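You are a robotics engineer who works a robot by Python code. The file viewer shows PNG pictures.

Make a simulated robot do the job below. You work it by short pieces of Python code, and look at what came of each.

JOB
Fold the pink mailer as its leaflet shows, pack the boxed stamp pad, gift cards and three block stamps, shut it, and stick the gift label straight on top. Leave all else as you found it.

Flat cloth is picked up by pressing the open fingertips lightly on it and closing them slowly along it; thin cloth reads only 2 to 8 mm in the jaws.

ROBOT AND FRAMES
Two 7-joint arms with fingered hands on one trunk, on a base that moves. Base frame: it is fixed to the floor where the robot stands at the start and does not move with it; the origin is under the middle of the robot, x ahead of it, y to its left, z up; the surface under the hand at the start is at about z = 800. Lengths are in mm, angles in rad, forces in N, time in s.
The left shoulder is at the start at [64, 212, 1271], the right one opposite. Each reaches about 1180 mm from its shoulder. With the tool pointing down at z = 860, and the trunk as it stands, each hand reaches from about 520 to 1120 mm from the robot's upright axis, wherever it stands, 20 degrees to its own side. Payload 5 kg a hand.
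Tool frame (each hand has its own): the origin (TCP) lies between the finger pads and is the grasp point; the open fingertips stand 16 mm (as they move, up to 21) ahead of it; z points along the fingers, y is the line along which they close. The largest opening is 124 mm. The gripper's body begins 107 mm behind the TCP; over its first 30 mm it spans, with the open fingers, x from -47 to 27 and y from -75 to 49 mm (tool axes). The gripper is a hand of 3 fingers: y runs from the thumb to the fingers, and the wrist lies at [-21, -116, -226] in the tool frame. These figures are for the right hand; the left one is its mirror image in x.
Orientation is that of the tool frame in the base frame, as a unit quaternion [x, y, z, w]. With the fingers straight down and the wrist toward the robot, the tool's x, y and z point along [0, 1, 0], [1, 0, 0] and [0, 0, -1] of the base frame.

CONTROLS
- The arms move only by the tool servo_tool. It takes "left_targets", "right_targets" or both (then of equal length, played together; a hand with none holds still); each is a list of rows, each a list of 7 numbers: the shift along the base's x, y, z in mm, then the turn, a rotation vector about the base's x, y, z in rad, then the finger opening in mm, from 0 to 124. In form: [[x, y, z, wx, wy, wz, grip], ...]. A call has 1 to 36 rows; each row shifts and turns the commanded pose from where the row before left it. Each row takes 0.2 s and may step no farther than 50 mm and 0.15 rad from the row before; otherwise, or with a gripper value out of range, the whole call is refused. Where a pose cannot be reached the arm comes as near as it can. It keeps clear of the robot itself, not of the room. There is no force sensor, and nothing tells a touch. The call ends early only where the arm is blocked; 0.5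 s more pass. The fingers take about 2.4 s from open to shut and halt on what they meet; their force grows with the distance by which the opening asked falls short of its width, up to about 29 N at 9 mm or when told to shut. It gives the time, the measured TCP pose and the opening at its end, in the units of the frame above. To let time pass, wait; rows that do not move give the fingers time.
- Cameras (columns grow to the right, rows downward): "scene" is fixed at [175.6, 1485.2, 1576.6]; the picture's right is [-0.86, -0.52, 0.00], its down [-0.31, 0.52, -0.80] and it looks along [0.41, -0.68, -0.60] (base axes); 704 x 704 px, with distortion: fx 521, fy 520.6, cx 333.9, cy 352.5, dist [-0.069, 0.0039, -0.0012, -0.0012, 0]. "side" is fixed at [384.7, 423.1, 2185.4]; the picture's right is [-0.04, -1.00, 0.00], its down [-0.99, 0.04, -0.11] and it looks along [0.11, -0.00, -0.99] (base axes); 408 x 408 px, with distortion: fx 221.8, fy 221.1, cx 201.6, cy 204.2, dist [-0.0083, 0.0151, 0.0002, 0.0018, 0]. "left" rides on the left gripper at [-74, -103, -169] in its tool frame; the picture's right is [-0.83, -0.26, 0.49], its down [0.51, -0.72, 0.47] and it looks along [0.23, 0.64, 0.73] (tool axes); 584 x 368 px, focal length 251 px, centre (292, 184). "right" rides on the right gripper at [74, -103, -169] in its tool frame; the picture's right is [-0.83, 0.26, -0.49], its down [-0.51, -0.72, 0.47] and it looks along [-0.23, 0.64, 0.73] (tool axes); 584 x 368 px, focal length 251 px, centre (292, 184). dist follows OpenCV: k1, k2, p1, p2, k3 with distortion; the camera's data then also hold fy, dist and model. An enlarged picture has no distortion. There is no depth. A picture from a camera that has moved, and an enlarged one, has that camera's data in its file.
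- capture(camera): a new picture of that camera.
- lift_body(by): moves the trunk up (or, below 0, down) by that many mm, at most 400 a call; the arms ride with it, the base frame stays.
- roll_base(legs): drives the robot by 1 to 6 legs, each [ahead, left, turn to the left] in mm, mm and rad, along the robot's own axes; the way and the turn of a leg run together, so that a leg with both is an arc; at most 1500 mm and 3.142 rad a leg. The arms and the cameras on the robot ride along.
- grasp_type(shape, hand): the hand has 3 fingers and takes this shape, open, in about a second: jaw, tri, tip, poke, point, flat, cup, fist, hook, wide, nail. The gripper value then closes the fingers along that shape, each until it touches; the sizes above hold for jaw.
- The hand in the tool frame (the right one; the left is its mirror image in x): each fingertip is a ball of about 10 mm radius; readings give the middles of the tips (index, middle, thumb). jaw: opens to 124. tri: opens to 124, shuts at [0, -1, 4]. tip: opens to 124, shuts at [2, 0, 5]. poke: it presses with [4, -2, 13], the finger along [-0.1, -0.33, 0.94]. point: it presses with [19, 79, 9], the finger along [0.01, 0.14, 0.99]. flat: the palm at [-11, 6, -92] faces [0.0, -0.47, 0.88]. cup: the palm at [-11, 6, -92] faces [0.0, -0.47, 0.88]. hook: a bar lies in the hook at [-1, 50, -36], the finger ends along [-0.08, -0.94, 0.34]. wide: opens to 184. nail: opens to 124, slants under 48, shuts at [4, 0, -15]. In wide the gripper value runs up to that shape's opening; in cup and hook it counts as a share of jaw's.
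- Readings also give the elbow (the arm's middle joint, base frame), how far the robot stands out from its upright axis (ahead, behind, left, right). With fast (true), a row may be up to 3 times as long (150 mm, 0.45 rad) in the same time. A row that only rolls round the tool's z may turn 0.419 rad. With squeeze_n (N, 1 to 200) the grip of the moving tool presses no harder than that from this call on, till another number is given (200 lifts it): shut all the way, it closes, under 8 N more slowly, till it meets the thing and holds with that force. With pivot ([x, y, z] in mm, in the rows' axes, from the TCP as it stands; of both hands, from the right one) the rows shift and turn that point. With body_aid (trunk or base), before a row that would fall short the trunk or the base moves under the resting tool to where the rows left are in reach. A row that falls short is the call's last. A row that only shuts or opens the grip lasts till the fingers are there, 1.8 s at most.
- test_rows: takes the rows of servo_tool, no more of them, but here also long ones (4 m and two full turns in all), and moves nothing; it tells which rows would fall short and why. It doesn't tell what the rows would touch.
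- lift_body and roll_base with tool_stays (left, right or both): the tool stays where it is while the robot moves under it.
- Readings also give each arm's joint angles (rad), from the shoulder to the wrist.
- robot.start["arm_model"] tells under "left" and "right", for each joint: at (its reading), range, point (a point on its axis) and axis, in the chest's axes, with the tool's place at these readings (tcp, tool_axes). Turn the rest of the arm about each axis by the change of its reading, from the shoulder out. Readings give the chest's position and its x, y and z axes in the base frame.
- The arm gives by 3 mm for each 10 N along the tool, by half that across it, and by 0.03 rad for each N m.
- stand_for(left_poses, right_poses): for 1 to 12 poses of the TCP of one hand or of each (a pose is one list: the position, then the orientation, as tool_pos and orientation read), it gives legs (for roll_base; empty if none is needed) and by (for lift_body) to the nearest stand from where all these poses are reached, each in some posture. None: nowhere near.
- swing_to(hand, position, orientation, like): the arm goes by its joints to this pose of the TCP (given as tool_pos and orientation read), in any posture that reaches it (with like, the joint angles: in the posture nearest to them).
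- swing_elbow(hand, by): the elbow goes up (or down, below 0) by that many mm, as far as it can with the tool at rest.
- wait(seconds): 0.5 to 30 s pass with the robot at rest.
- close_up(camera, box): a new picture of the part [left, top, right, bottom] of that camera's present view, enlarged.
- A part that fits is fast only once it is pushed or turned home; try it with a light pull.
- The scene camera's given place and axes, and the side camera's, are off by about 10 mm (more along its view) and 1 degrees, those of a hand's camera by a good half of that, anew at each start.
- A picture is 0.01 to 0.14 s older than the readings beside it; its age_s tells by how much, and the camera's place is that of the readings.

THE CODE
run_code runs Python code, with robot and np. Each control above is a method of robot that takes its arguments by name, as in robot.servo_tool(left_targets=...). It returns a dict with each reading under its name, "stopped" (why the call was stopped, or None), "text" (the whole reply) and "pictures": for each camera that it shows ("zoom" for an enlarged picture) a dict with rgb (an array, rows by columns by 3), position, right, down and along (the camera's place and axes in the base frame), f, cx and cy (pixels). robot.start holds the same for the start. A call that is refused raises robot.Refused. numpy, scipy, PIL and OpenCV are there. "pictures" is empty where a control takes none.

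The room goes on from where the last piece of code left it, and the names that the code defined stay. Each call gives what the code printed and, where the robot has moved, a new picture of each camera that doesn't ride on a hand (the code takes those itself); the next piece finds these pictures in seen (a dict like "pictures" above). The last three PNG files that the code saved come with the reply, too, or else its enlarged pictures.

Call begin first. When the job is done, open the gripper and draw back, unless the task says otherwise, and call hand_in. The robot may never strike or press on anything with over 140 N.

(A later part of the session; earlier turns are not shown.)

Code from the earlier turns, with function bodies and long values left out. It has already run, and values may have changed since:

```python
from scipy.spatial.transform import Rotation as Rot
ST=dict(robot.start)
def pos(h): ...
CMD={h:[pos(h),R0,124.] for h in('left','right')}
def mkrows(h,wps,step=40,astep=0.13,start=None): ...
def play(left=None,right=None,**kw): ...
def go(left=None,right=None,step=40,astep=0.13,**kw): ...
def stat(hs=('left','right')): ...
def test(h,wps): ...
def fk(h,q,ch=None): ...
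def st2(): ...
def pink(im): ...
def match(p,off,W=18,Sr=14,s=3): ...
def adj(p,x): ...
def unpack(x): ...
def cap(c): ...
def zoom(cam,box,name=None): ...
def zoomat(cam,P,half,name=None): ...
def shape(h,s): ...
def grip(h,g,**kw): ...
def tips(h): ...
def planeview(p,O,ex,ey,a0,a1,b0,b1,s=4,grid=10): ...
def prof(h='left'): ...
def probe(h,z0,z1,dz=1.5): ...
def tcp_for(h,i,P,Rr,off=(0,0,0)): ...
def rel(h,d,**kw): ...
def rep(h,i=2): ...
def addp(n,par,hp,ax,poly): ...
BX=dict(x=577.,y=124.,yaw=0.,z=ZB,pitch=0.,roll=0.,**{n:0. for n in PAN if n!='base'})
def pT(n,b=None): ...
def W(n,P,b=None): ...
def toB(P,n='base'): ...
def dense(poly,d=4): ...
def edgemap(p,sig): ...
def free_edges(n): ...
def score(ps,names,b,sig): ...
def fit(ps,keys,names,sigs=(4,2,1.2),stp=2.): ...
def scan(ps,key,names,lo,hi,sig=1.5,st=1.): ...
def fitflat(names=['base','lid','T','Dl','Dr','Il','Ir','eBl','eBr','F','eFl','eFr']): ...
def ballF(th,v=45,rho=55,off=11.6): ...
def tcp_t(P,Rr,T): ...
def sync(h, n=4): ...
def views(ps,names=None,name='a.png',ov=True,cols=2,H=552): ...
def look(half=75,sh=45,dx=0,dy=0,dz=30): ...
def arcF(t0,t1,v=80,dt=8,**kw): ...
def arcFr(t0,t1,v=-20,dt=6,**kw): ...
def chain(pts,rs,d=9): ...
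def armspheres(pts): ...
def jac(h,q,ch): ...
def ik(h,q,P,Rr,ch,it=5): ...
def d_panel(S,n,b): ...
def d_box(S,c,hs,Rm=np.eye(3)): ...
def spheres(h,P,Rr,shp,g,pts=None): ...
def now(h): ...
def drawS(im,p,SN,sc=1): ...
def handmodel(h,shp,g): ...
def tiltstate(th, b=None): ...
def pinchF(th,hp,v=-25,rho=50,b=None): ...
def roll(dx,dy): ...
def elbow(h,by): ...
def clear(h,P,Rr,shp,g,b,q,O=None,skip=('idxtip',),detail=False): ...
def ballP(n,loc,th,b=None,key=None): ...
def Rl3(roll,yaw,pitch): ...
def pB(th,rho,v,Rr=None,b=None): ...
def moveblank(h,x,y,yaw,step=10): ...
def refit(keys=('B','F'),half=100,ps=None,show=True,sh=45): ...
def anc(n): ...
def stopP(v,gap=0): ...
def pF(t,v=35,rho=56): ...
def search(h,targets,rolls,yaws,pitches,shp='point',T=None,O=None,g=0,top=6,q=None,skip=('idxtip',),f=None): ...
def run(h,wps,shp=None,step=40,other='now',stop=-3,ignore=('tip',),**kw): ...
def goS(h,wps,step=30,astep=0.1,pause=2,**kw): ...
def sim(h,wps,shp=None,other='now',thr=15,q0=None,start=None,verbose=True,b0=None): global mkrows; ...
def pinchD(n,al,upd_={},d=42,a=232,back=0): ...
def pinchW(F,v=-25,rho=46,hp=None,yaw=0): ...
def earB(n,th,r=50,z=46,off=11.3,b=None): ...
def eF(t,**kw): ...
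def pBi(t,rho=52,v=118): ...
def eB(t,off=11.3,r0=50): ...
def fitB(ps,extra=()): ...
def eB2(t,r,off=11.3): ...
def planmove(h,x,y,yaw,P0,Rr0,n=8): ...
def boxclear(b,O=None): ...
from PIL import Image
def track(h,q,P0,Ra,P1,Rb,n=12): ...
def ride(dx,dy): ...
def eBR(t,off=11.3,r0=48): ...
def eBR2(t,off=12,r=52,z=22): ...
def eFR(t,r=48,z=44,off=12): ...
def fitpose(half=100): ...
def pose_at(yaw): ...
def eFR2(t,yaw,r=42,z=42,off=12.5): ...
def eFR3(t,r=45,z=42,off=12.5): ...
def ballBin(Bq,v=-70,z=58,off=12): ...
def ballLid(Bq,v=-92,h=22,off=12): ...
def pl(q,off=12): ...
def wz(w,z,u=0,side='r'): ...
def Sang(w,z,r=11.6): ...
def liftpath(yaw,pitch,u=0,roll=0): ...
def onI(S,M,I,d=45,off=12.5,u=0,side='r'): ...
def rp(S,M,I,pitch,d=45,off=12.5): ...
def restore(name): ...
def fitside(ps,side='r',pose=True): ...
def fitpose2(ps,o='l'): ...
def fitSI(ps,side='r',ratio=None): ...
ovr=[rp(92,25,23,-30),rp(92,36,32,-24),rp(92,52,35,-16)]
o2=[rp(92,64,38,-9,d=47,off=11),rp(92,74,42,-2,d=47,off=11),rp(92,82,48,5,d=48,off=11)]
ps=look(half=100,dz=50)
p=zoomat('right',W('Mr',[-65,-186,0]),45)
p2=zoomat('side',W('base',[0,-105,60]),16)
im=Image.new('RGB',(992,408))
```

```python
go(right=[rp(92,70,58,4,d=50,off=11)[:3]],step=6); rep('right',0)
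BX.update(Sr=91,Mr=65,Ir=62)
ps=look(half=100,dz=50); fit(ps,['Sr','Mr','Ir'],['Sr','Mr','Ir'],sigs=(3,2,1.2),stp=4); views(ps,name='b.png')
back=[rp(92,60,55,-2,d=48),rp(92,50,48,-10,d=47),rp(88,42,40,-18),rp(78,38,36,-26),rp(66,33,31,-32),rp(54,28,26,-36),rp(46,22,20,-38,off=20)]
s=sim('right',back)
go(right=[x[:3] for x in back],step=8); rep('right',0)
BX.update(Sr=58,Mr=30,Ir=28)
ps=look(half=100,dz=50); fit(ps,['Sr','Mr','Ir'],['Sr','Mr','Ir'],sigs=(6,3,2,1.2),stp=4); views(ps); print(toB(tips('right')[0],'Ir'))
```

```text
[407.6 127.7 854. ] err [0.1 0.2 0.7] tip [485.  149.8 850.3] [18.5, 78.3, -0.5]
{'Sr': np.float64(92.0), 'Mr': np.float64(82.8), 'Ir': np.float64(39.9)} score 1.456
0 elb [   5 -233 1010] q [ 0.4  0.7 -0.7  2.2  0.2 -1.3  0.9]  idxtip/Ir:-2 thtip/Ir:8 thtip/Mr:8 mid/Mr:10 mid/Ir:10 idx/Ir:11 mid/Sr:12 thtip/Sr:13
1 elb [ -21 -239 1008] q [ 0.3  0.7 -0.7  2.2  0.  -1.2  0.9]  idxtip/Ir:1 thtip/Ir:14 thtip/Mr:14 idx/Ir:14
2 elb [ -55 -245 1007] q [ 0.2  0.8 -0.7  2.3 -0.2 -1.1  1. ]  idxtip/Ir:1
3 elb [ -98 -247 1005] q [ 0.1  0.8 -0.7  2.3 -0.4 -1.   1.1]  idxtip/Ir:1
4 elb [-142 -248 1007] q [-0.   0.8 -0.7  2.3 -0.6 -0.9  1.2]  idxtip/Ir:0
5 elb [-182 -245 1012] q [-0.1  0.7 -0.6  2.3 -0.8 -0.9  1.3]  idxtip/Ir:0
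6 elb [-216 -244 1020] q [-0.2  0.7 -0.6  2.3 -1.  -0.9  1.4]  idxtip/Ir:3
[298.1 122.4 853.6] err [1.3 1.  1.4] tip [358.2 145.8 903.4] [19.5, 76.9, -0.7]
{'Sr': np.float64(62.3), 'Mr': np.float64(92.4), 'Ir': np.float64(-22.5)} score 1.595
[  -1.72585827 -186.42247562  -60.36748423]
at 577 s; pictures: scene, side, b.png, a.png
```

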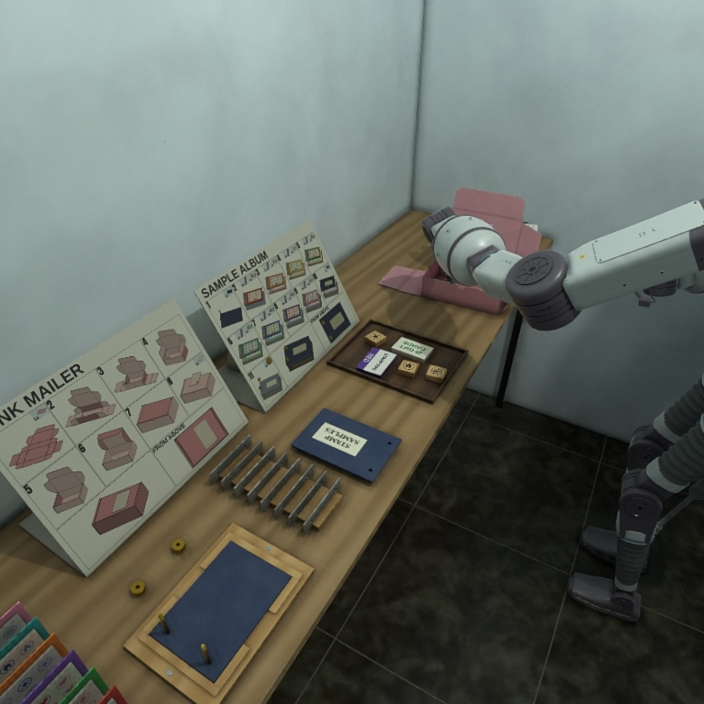

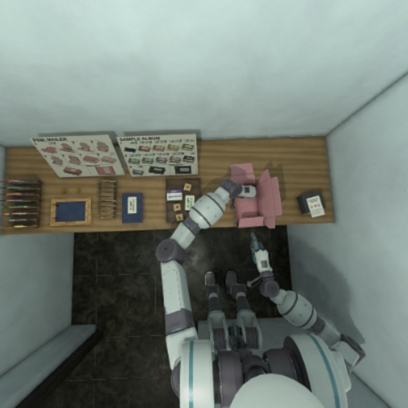

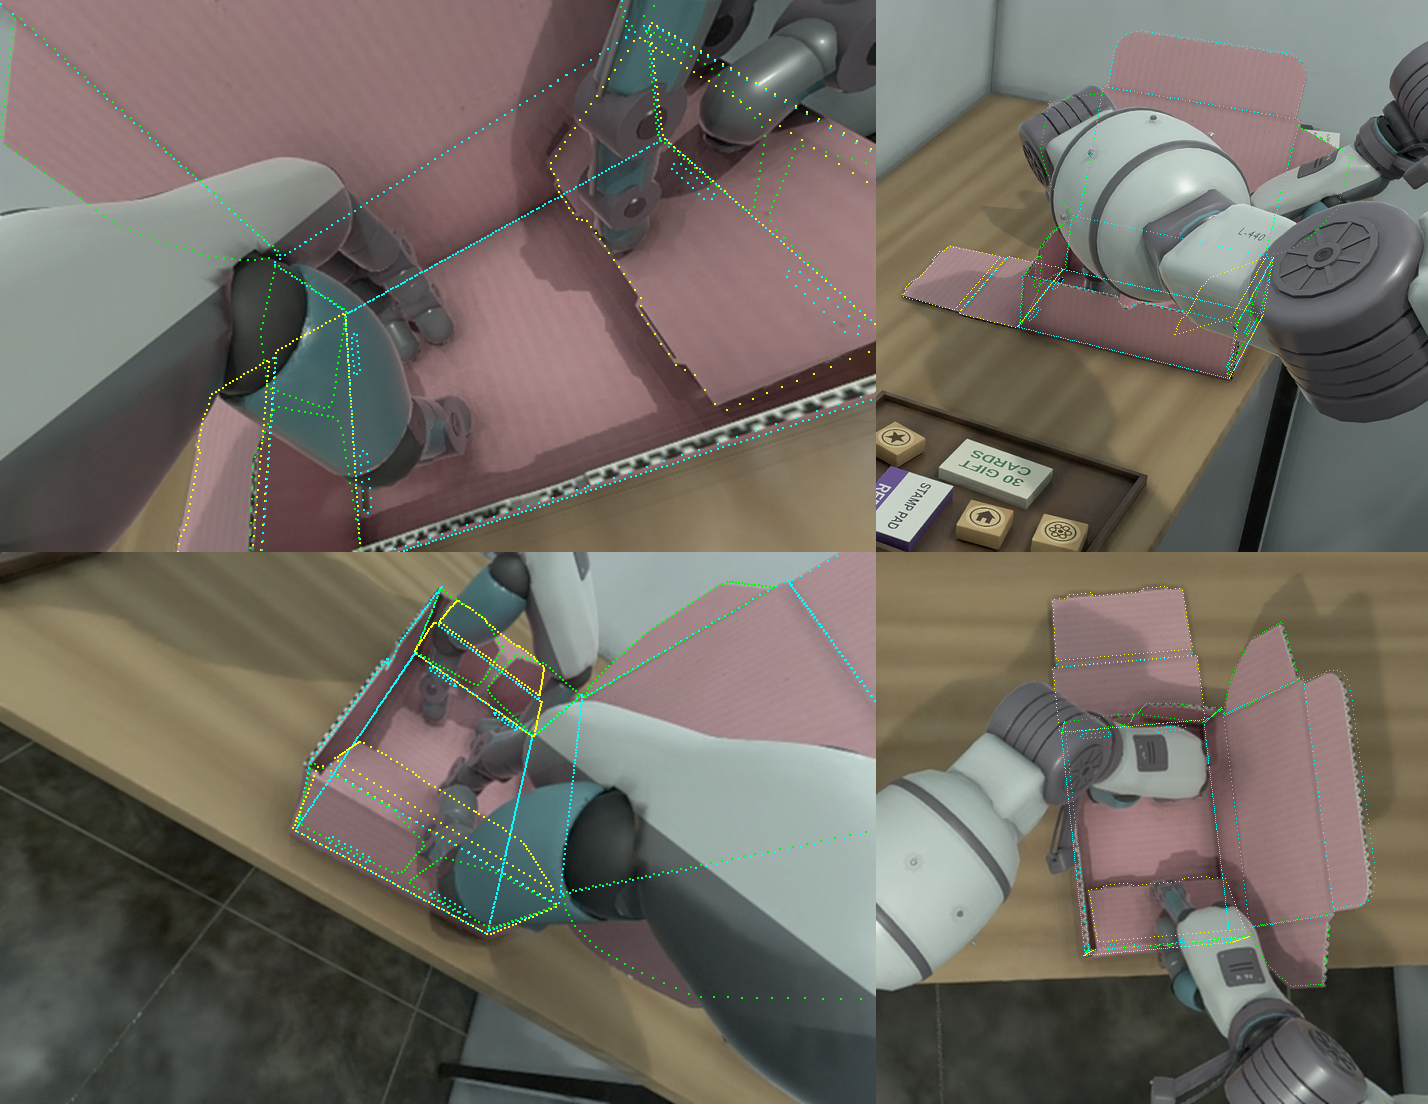

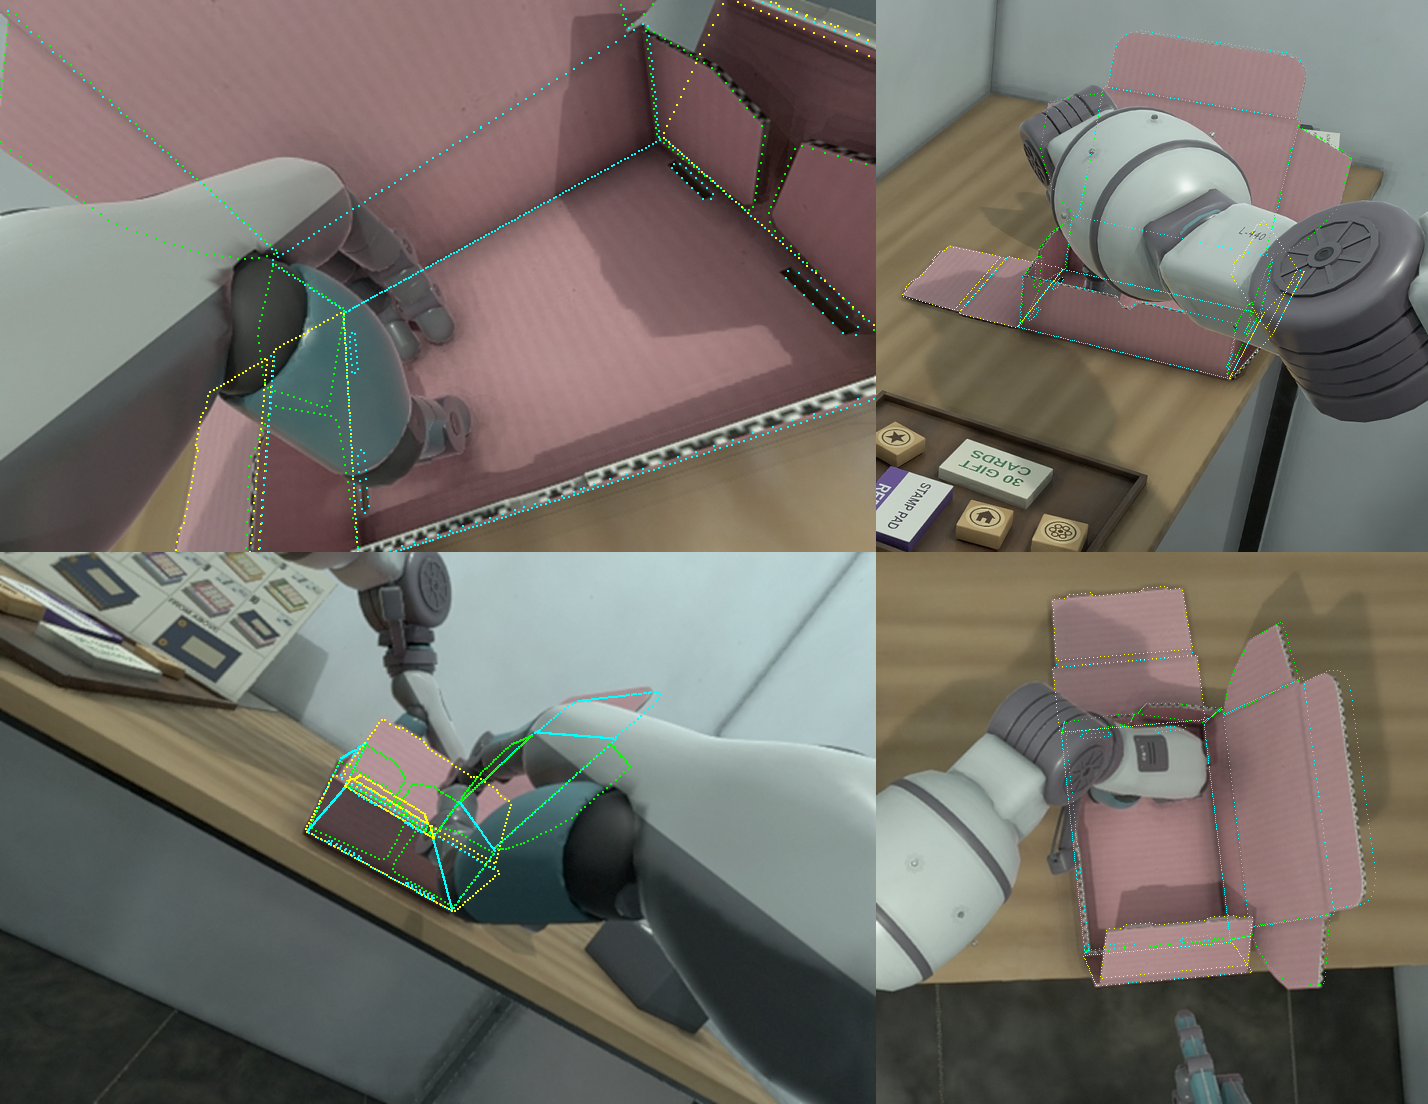

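```python
BX.update(Sr=62,Mr=42,Ir=28)
rel('right',[-15,0,15]); shape('right','jaw'); grip('right',56,squeeze_n=14); print(ST['right_fingertips'])
def az(P,side='r'):
    q=toB(P); return np.array([115+q[1] if side=='r' else 115-q[1],q[2]])
def jawpose(S,M,I,p,d=45,off=12.5,G=None,side='r',at=-11.2,u=0):
    sg=1 if side=='r' else -1
    Pf=onI(S,M,I,d,off,u=u,side=side); af,zf=az(Pf,side)
    if G is None: G=(af-at)/np.cos(np.radians(p))-20
    Rr=Rl3(0,90*sg,p); T=np.array([-4*sg,G/2+10,4.5])
    return (tcp_t(Pf,Rr,T),Rr,float(G),{'S'+side:S,'M'+side:M,'I'+side:I})
JA=[jawpose(62,42,28,-38,G=56,off=35),jawpose(62,42,28,-38,G=56,off=14),jawpose(72,42,30,-34,G=56,off=14),jawpose(82,45,32,-29,G=56,off=14),jawpose(91,50,35,-23,G=56,off=14)]
JB=[jawpose(92,60,38,-17,off=14),jawpose(92,68,45,-8,off=13.5),jawpose(92,76,55,-2,off=13),jawpose(92,84,64,1),jawpose(92,88,75,1,off=12),jawpose(92,89,84,0,off=11.8),jawpose(92,89,90,0,off=11.6)]
for j in JB: print(round(j[2],1),az(j[0]).round(1))
s=sim('right',JA+JB)
```

```text
[[8.2, 37.5, 5.3], [-15.0, 37.4, 5.2], [-0.2, -38.0, 4.1]]
50.0 [21.  71.5]
47.8 [21.7 63.5]
42.7 [20.  51.7]
34.4 [16.1 40.7]
24.3 [11.  32.5]
16.7 [ 7.2 28.5]
11.9 [ 4.7 27.1]
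0 elb [-140 -224  988] q [-0.   0.7 -0.7  2.3 -0.7 -0.9  1.2]  
1 elb [-132 -217  983] q [ 0.   0.7 -0.7  2.3 -0.7 -0.9  1.2]  midtip/Ir:3 idxtip/Ir:3 mid/Ir:15
2 elb [-101 -218  983] q [ 0.1  0.7 -0.7  2.3 -0.6 -1.   1.1]  midtip/Ir:2 idxtip/Ir:2
3 elb [ -67 -216  983] q [ 0.2  0.7 -0.7  2.2 -0.4 -1.   1.1]  idxtip/Ir:2 midtip/Ir:2 thtip/Sr:14 thtip/Mr:14
4 elb [ -34 -213  985] q [ 0.3  0.7 -0.7  2.2 -0.2 -1.1  1. ]  idxtip/Ir:2 midtip/Ir:2 thtip/Sr:9 thtip/Mr:10 thtip/eFr:11 thtip/eBr:14
5 elb [ -10 -209  988] q [ 0.3  0.7 -0.7  2.2 -0.1 -1.2  0.9]  idxtip/Ir:2 thtip/Sr:2 midtip/Ir:2 thtip/eFr:3 thtip/Mr:6 thtip/eBr:6 thtip/Ir:13 th/Sr:13 th/Mr:14
6 elb [  20 -203  992] q [ 0.4  0.6 -0.7  2.1  0.1 -1.3  0.9]  idxtip/Ir:1 midtip/Ir:1 thtip/Sr:1 thtip/eFr:2 thtip/Mr:4 thtip/eBr:5 th/Sr:9 th/Mr:10 thtip/Ir:12
7 elb [  35 -197  993] q [ 0.5  0.6 -0.7  2.1  0.2 -1.4  0.8]  idxtip/Ir:0 midtip/Ir:0 thtip/Sr:1 thtip/eFr:2 th/Sr:4 thtip/Mr:4 thtip/eBr:4 th/Mr:4 th/eFr:11
8 elb [  39 -194  993] q [ 0.5  0.6 -0.7  2.1  0.2 -1.4  0.8]  idxtip/Ir:-1 midtip/Ir:-0 thtip/Sr:0 thtip/eFr:1 th/Sr:2 thtip/eBr:4 th/Mr:4 th/eFr:5 th/eBr:8
9 elb [  33 -195  991] q [ 0.4  0.6 -0.7  2.1  0.2 -1.4  0.8]  idxtip/Ir:-1 midtip/Ir:-1 thtip/Sr:-0 thtip/eFr:1 th/Sr:3 thtip/eBr:4 th/eFr:4 th/Mr:6 th/eBr:6
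10 elb [  26 -197  990] q [ 0.4  0.6 -0.7  2.1  0.2 -1.3  0.8]  idxtip/Ir:-2 midtip/Ir:-2 thtip/Sr:-0 thtip/eFr:1 idx/Ir:3 thtip/eBr:3 th/Sr:4 th/eFr:5 th/eBr:7
11 elb [  24 -198  990] q [ 0.4  0.6 -0.7  2.1  0.2 -1.3  0.8]  idxtip/Ir:-2 midtip/Ir:-2 thtip/Sr:-0 thtip/eFr:1 idx/Ir:1 thtip/eBr:3 th/Sr:5 th/eFr:5 idxtip/eFr:6
at 580 s; pictures: scene, side
```

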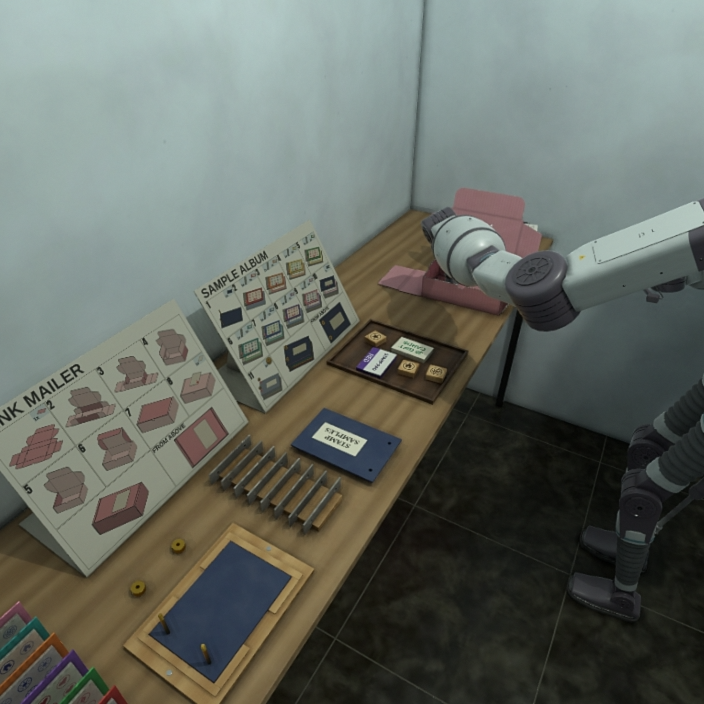

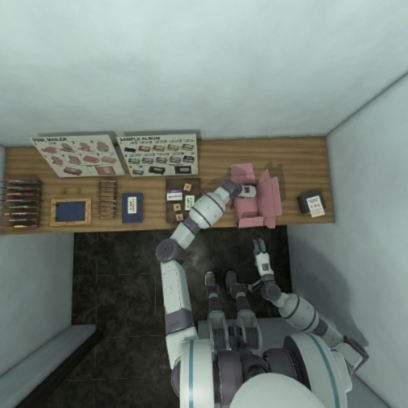

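```python
def goQ(h,wps,step=5,astep=0.06,**kw):
    rows=[];st=list(CMD[h]);cur=CMD[h][2]
    for w in wps:
        r=mkrows(h,[w[:3]],step,astep,start=st); g0=st[2]; n=len(r)
        for i,q in enumerate(r):
            q=list(q); des=g0+(w[2]-g0)*(i+1)/n
            if abs(des-cur)>=1.7: cur=cur+np.sign(des-cur)*max(3.3,abs(des-cur))
            cur=float(np.clip(cur,0,124)); st=[st[0]+np.array(q[:3]),Rot.from_rotvec(q[3:6])*st[1],des]; q[6]=cur; rows.append(q)
    return play(**{h:rows},**kw)
goS('right',[JA[0][:3]],step=15)
goQ('right',JA[1:]+JB[:3],step=5); stat(); print([az(t).round(1) for t in tips('right')])
BX.update(Sr=92,Mr=76,Ir=55)
ps=look(half=100,dz=50); fit(ps,['Sr','Mr','Ir'],['Sr','Mr','Ir'],sigs=(3,2,1.2),stp=4); views(ps)
```

```text
left t 588.2 pos [591.5 160.  819.8] err [ 0.3 -0.7  5.8] aerr [ 0.004  0.    -0.003] gap 30.2 q [1.094, 0.267, -1.196, 1.187, 1.374, -0.993, -0.777]
right t 588.2 pos [449.  153.6 856. ] err [-1.2  1.   1.9] aerr [ 0.001 -0.003  0.006] gap 44.2 q [0.447, 0.625, -0.71, 2.089, 0.185, -1.353, 0.822]
[array([48.1, 50.1]), array([52.2, 50.4]), array([-12.4,  50.3])]
{'Sr': np.float64(102.9), 'Mr': np.float64(156.0), 'Ir': np.float64(-32.8)} score 1.575
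at 588 s; pictures: scene, side, a.png
```

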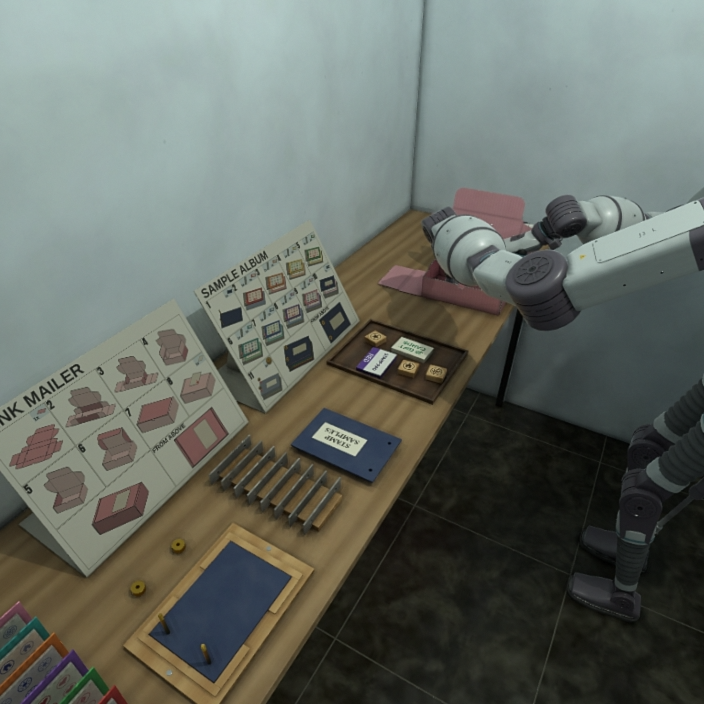

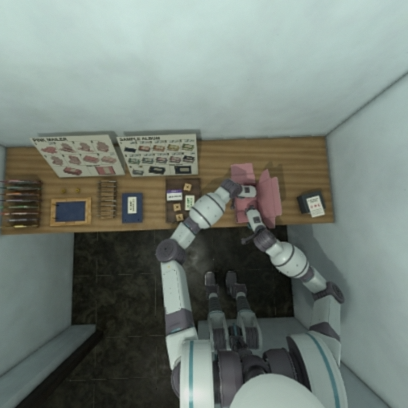

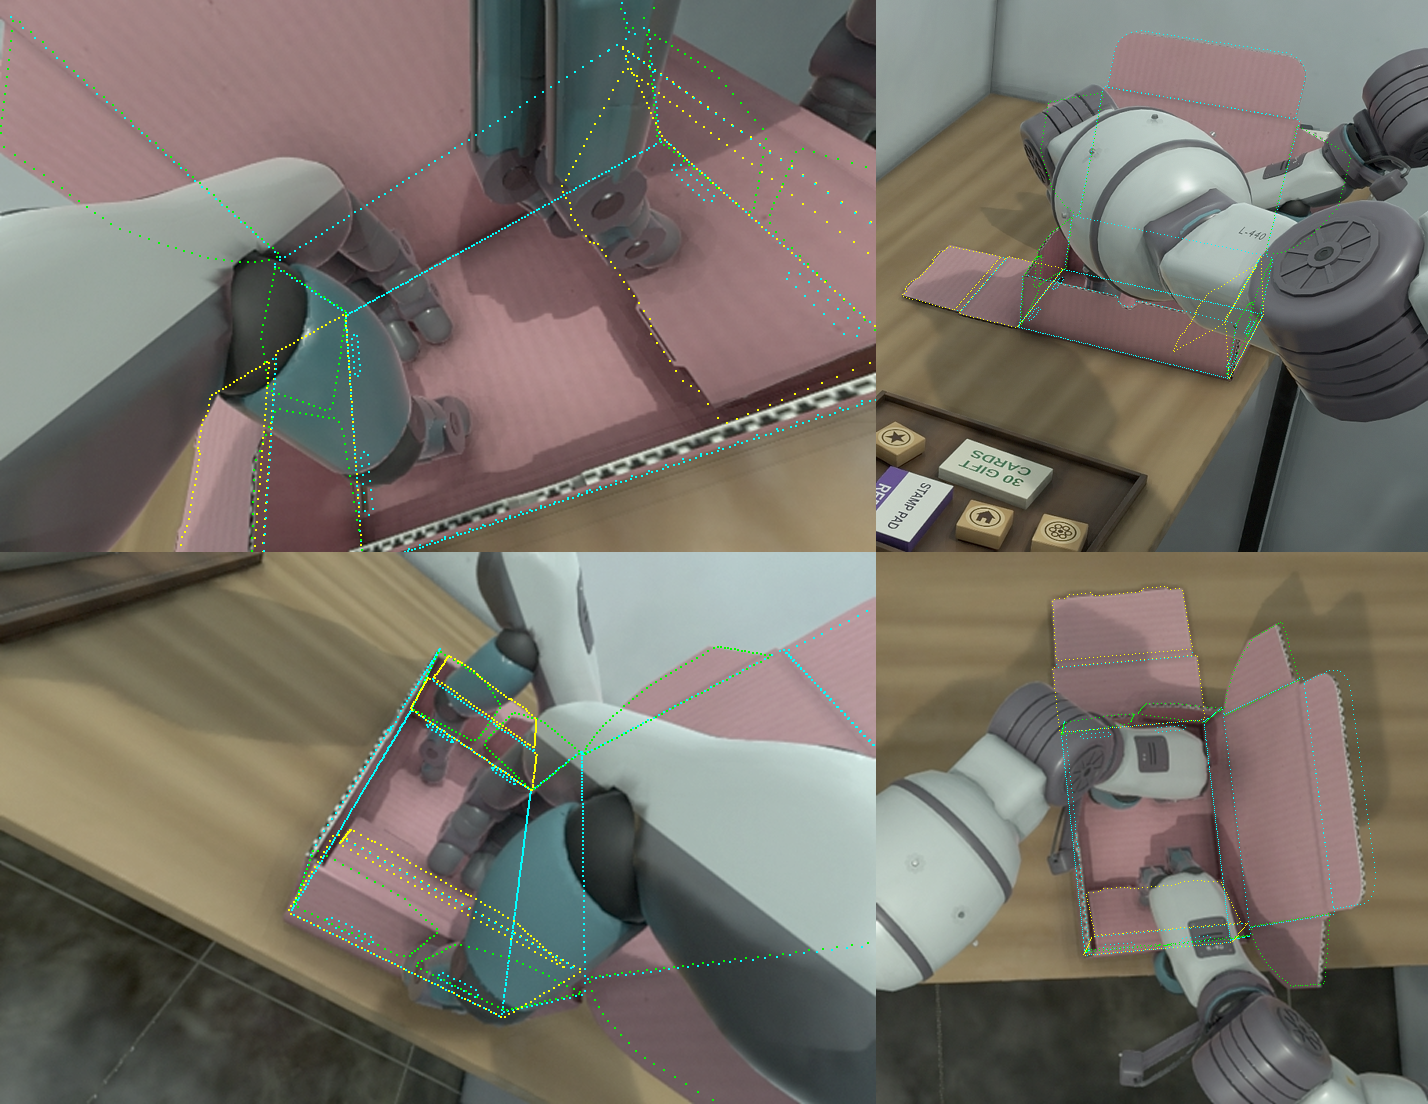

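```python
goQ('right',JB[3:5],step=4); stat(); print([az(t).round(1) for t in tips('right')])
BX.update(Sr=92,Mr=88,Ir=73)
ps=look(half=100,dz=50); scan(ps,'Ir',['Ir'],50,95); views(ps)
p=zoomat('left',W('base',[-25,-100,5]),75); Image.fromarray(p['rgb']).resize((1168,736)).save('b.png')
```

```text
left t 589.9 pos [591.8 160.3 819.8] err [ 0.6 -0.4  5.8] aerr [ 0.    -0.004 -0.001] gap 30.6 q [1.093, 0.267, -1.194, 1.187, 1.374, -0.99, -0.777]
right t 589.9 pos [439.1 152.7 839. ] err [-2.2  0.6  4.1] aerr [ 0.003 -0.    -0.001] gap 27.9 q [0.44, 0.618, -0.714, 2.065, 0.213, -1.37, 0.815]
[array([27.9, 32.2]), array([30.2, 33.6]), array([-11.7,  33.9])]
Ir 69.0 [(69.0, 1.56), (62.0, 1.41), (78.0, 1.1)]
at 590 s; pictures: scene, side, a.png, b.png
```

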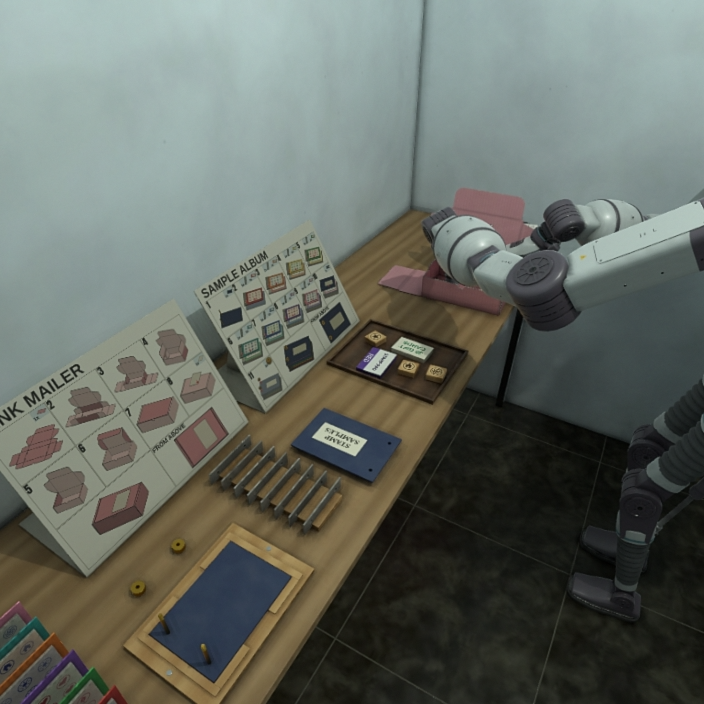

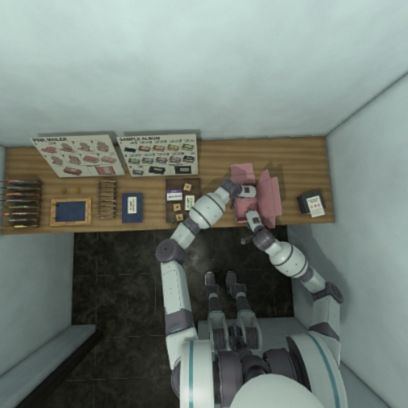

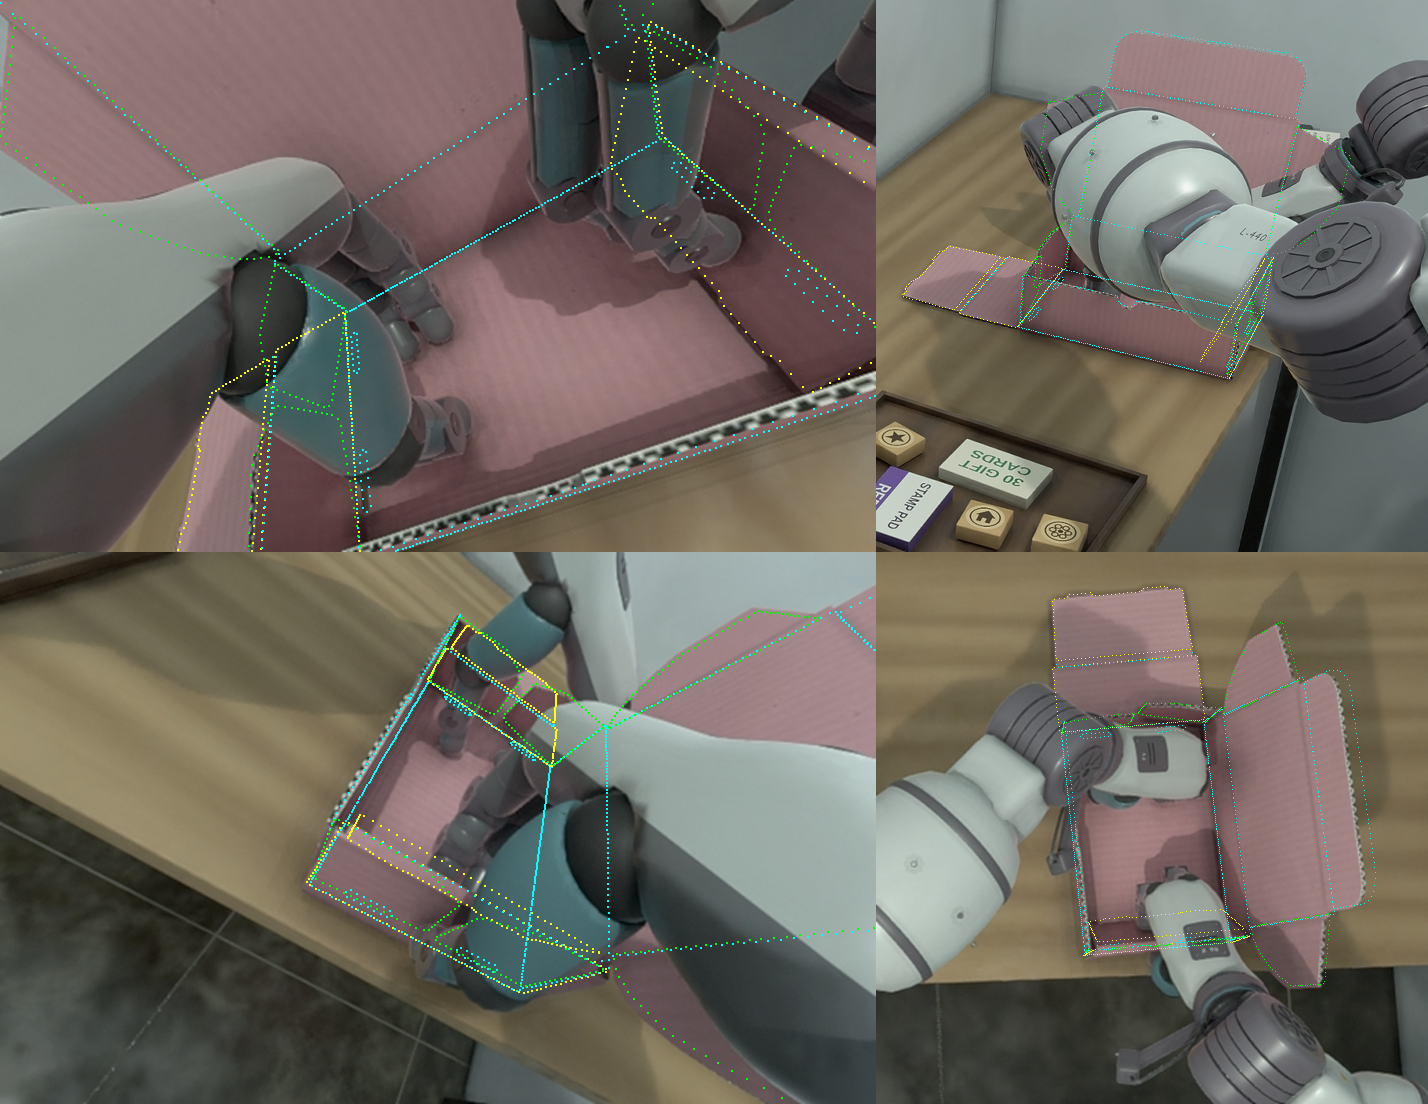

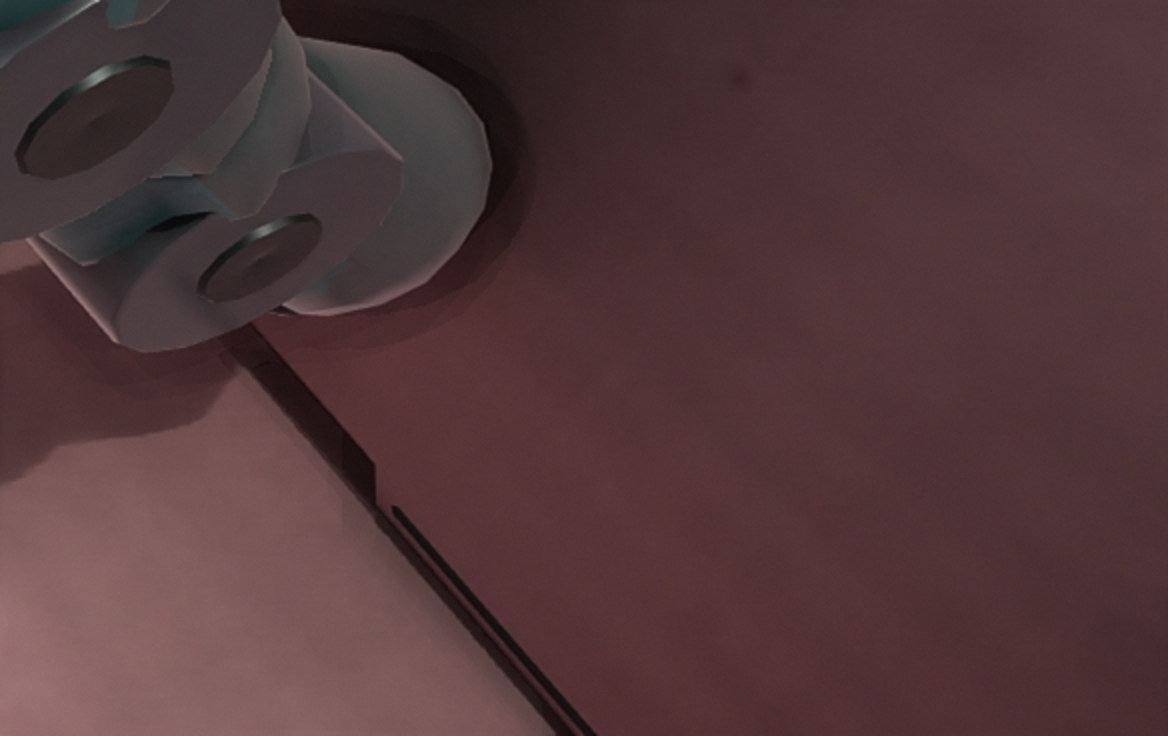

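```python
def wallpose(a,z,G,side='r',p=0,u=0):
    sg=1 if side=='r' else -1
    Rr=Rl3(0,90*sg,p); return (wz(-a,z,u+4,side),Rr,G)
print(az(CMD['right'][0]),toB(CMD['right'][0]),CMD['right'][2])
goQ('right',[wallpose(7.5,32,17)],step=2); grip('right',CMD['right'][2]); stat(); print([az(t).round(1) for t in tips('right')])
p=zoomat('left',W('base',[-25,-100,5]),75)
goQ('right',[wallpose(5,31,10)],step=1.5); grip('right',CMD['right'][2]); stat(); print([az(t).round(1) for t in tips('right')])
p2=zoomat('left',W('base',[-25,-100,5]),75)
Image.fromarray(np.hstack([p['rgb'],p2['rgb']])).save('b.png')
BX.update(Sr=92,Mr=88,Ir=85)
ps=look(half=100,dz=50); scan(ps,'Ir',['Ir'],60,95); views(ps)
```

```text
[11.03410219 32.48378407] [  -4.         -103.96589781   32.48378407] 22.92437803128941
left t 592.1 pos [593.  161.9 819.3] err [1.8 1.2 5.3] aerr [ 0.004 -0.004 -0.001] gap 28.9 q [1.094, 0.265, -1.197, 1.187, 1.37, -0.993, -0.773]
right t 592.1 pos [438.  147.6 837.8] err [-0.1  3.6  3.4] aerr [0.008 0.    0.003] gap 26.4 q [0.429, 0.642, -0.717, 2.077, 0.208, -1.337, 0.829]
[array([26.4, 32.6]), array([27.5, 32.1]), array([-11.6,  33.1])]
left t 593.4 pos [591.5 160.4 819.3] err [ 0.3 -0.3  5.3] aerr [ 0.002 -0.002 -0.001] gap 32.6 q [1.093, 0.265, -1.196, 1.185, 1.374, -0.991, -0.777]
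right t 593.4 pos [435.  146.4 838.4] err [-0.6  2.6  5. ] aerr [ 0.01  -0.004  0.002] gap 24.0 q [0.424, 0.644, -0.716, 2.08, 0.204, -1.335, 0.833]
[array([23.4, 32.3]), array([24.4, 32.7]), array([-13.5,  33.1])]
Ir 68.0 [(68.0, 1.52), (61.0, 1.49), (73.0, 1.3)]
at 593 s; pictures: scene, side, b.png, a.png
```

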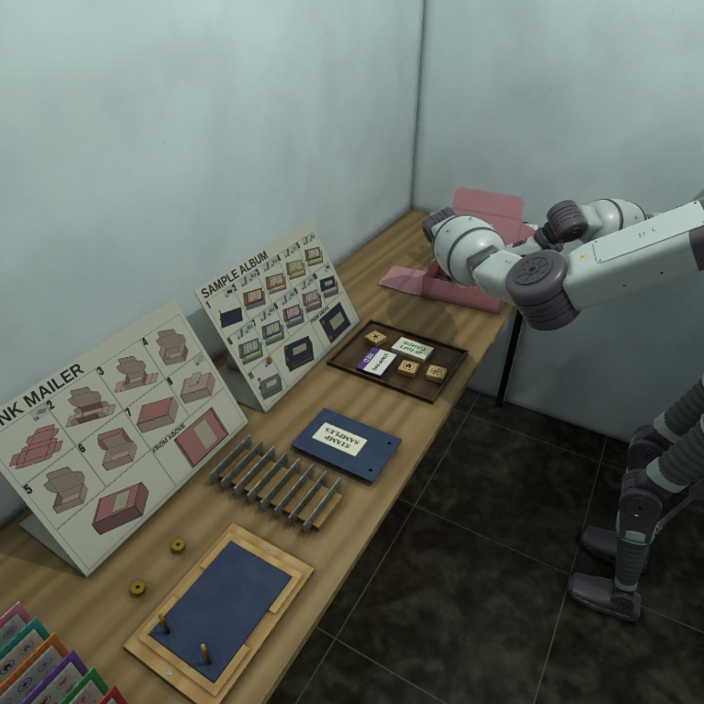

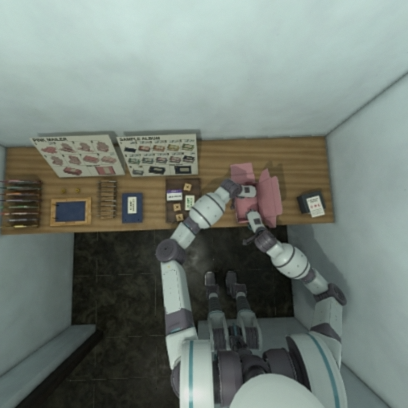

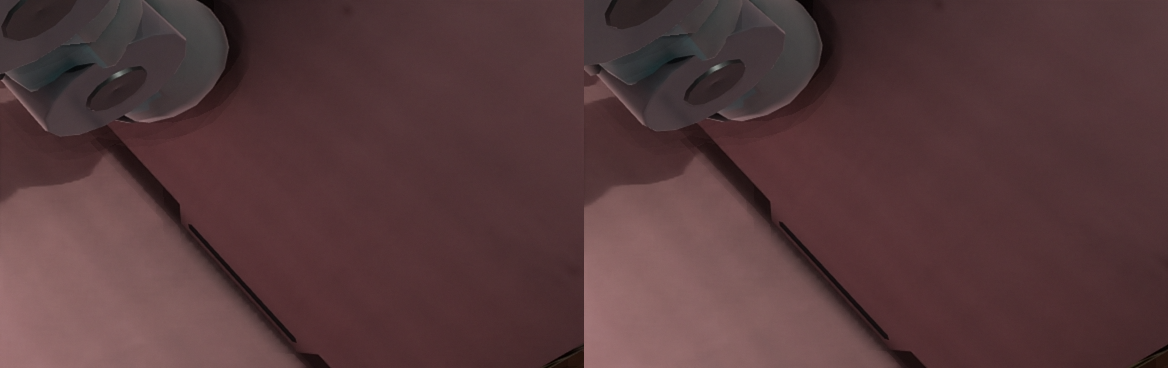

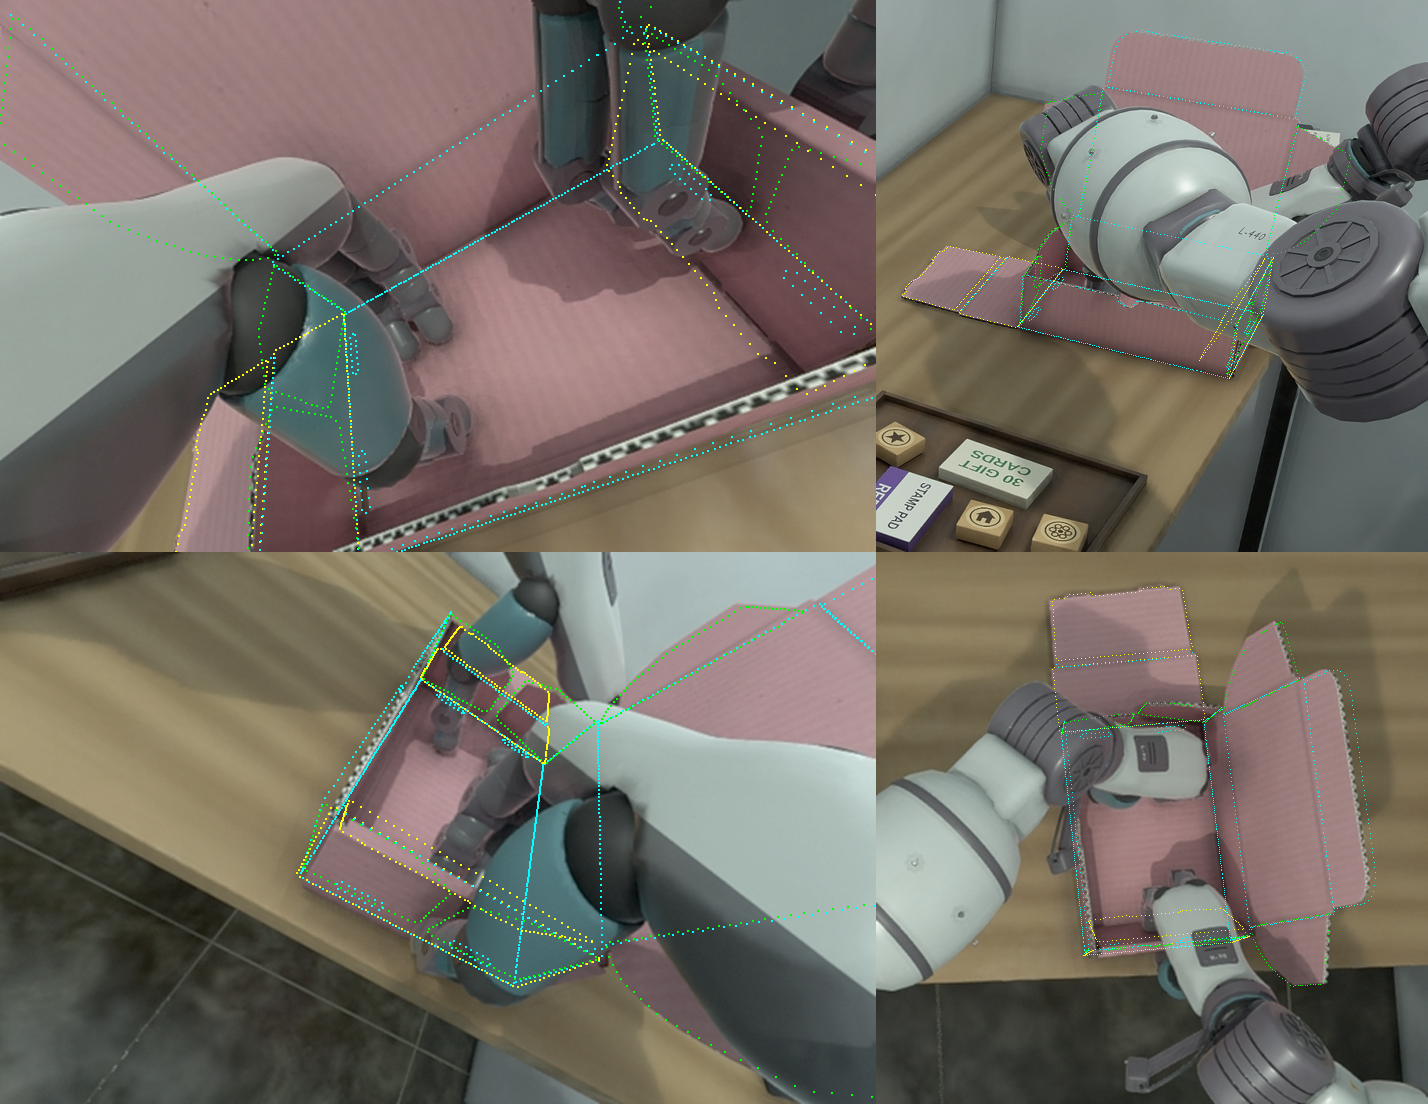

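```python
def report():
    print(pos('right').round(1),'err',(pos('right')-CMD['right'][0]).round(1),'gap',ST['right_finger_gap'],[az(t).round(1) for t in tips('right')])
ims=[]
for a_,z_,p_ in ((5.5,35,0),(5.5,37,-4),(5.5,38,-8)):
    go(right=[wallpose(a_,z_,CMD['right'][2],p=p_)],step=1.5,astep=0.03); report(); ims.append(zoomat('left',W('base',[-25,-100,5]),75)['rgb'])
Image.fromarray(np.hstack(ims)).save('b.png')
ps=look(half=100,dz=50); views(ps)
```

```text
[437.2 147.  838.3] err [1.1 3.1 0.9] gap 22.6 [array([24.6, 32.6]), array([26.1, 31.5]), array([-11.3,  33.3])]
[437.4 144.3 838.8] err [ 1.3  0.4 -0.6] gap 22.1 [array([24.8, 34.3]), array([26.4, 33.4]), array([-11. ,  32.6])]
[437.4 145.  840.7] err [1.3 1.1 0.3] gap 21.5 [array([23.5, 36.7]), array([26.4, 38.3]), array([-10.3,  33.4])]
at 597 s; pictures: scene, side, b.png, a.png
```

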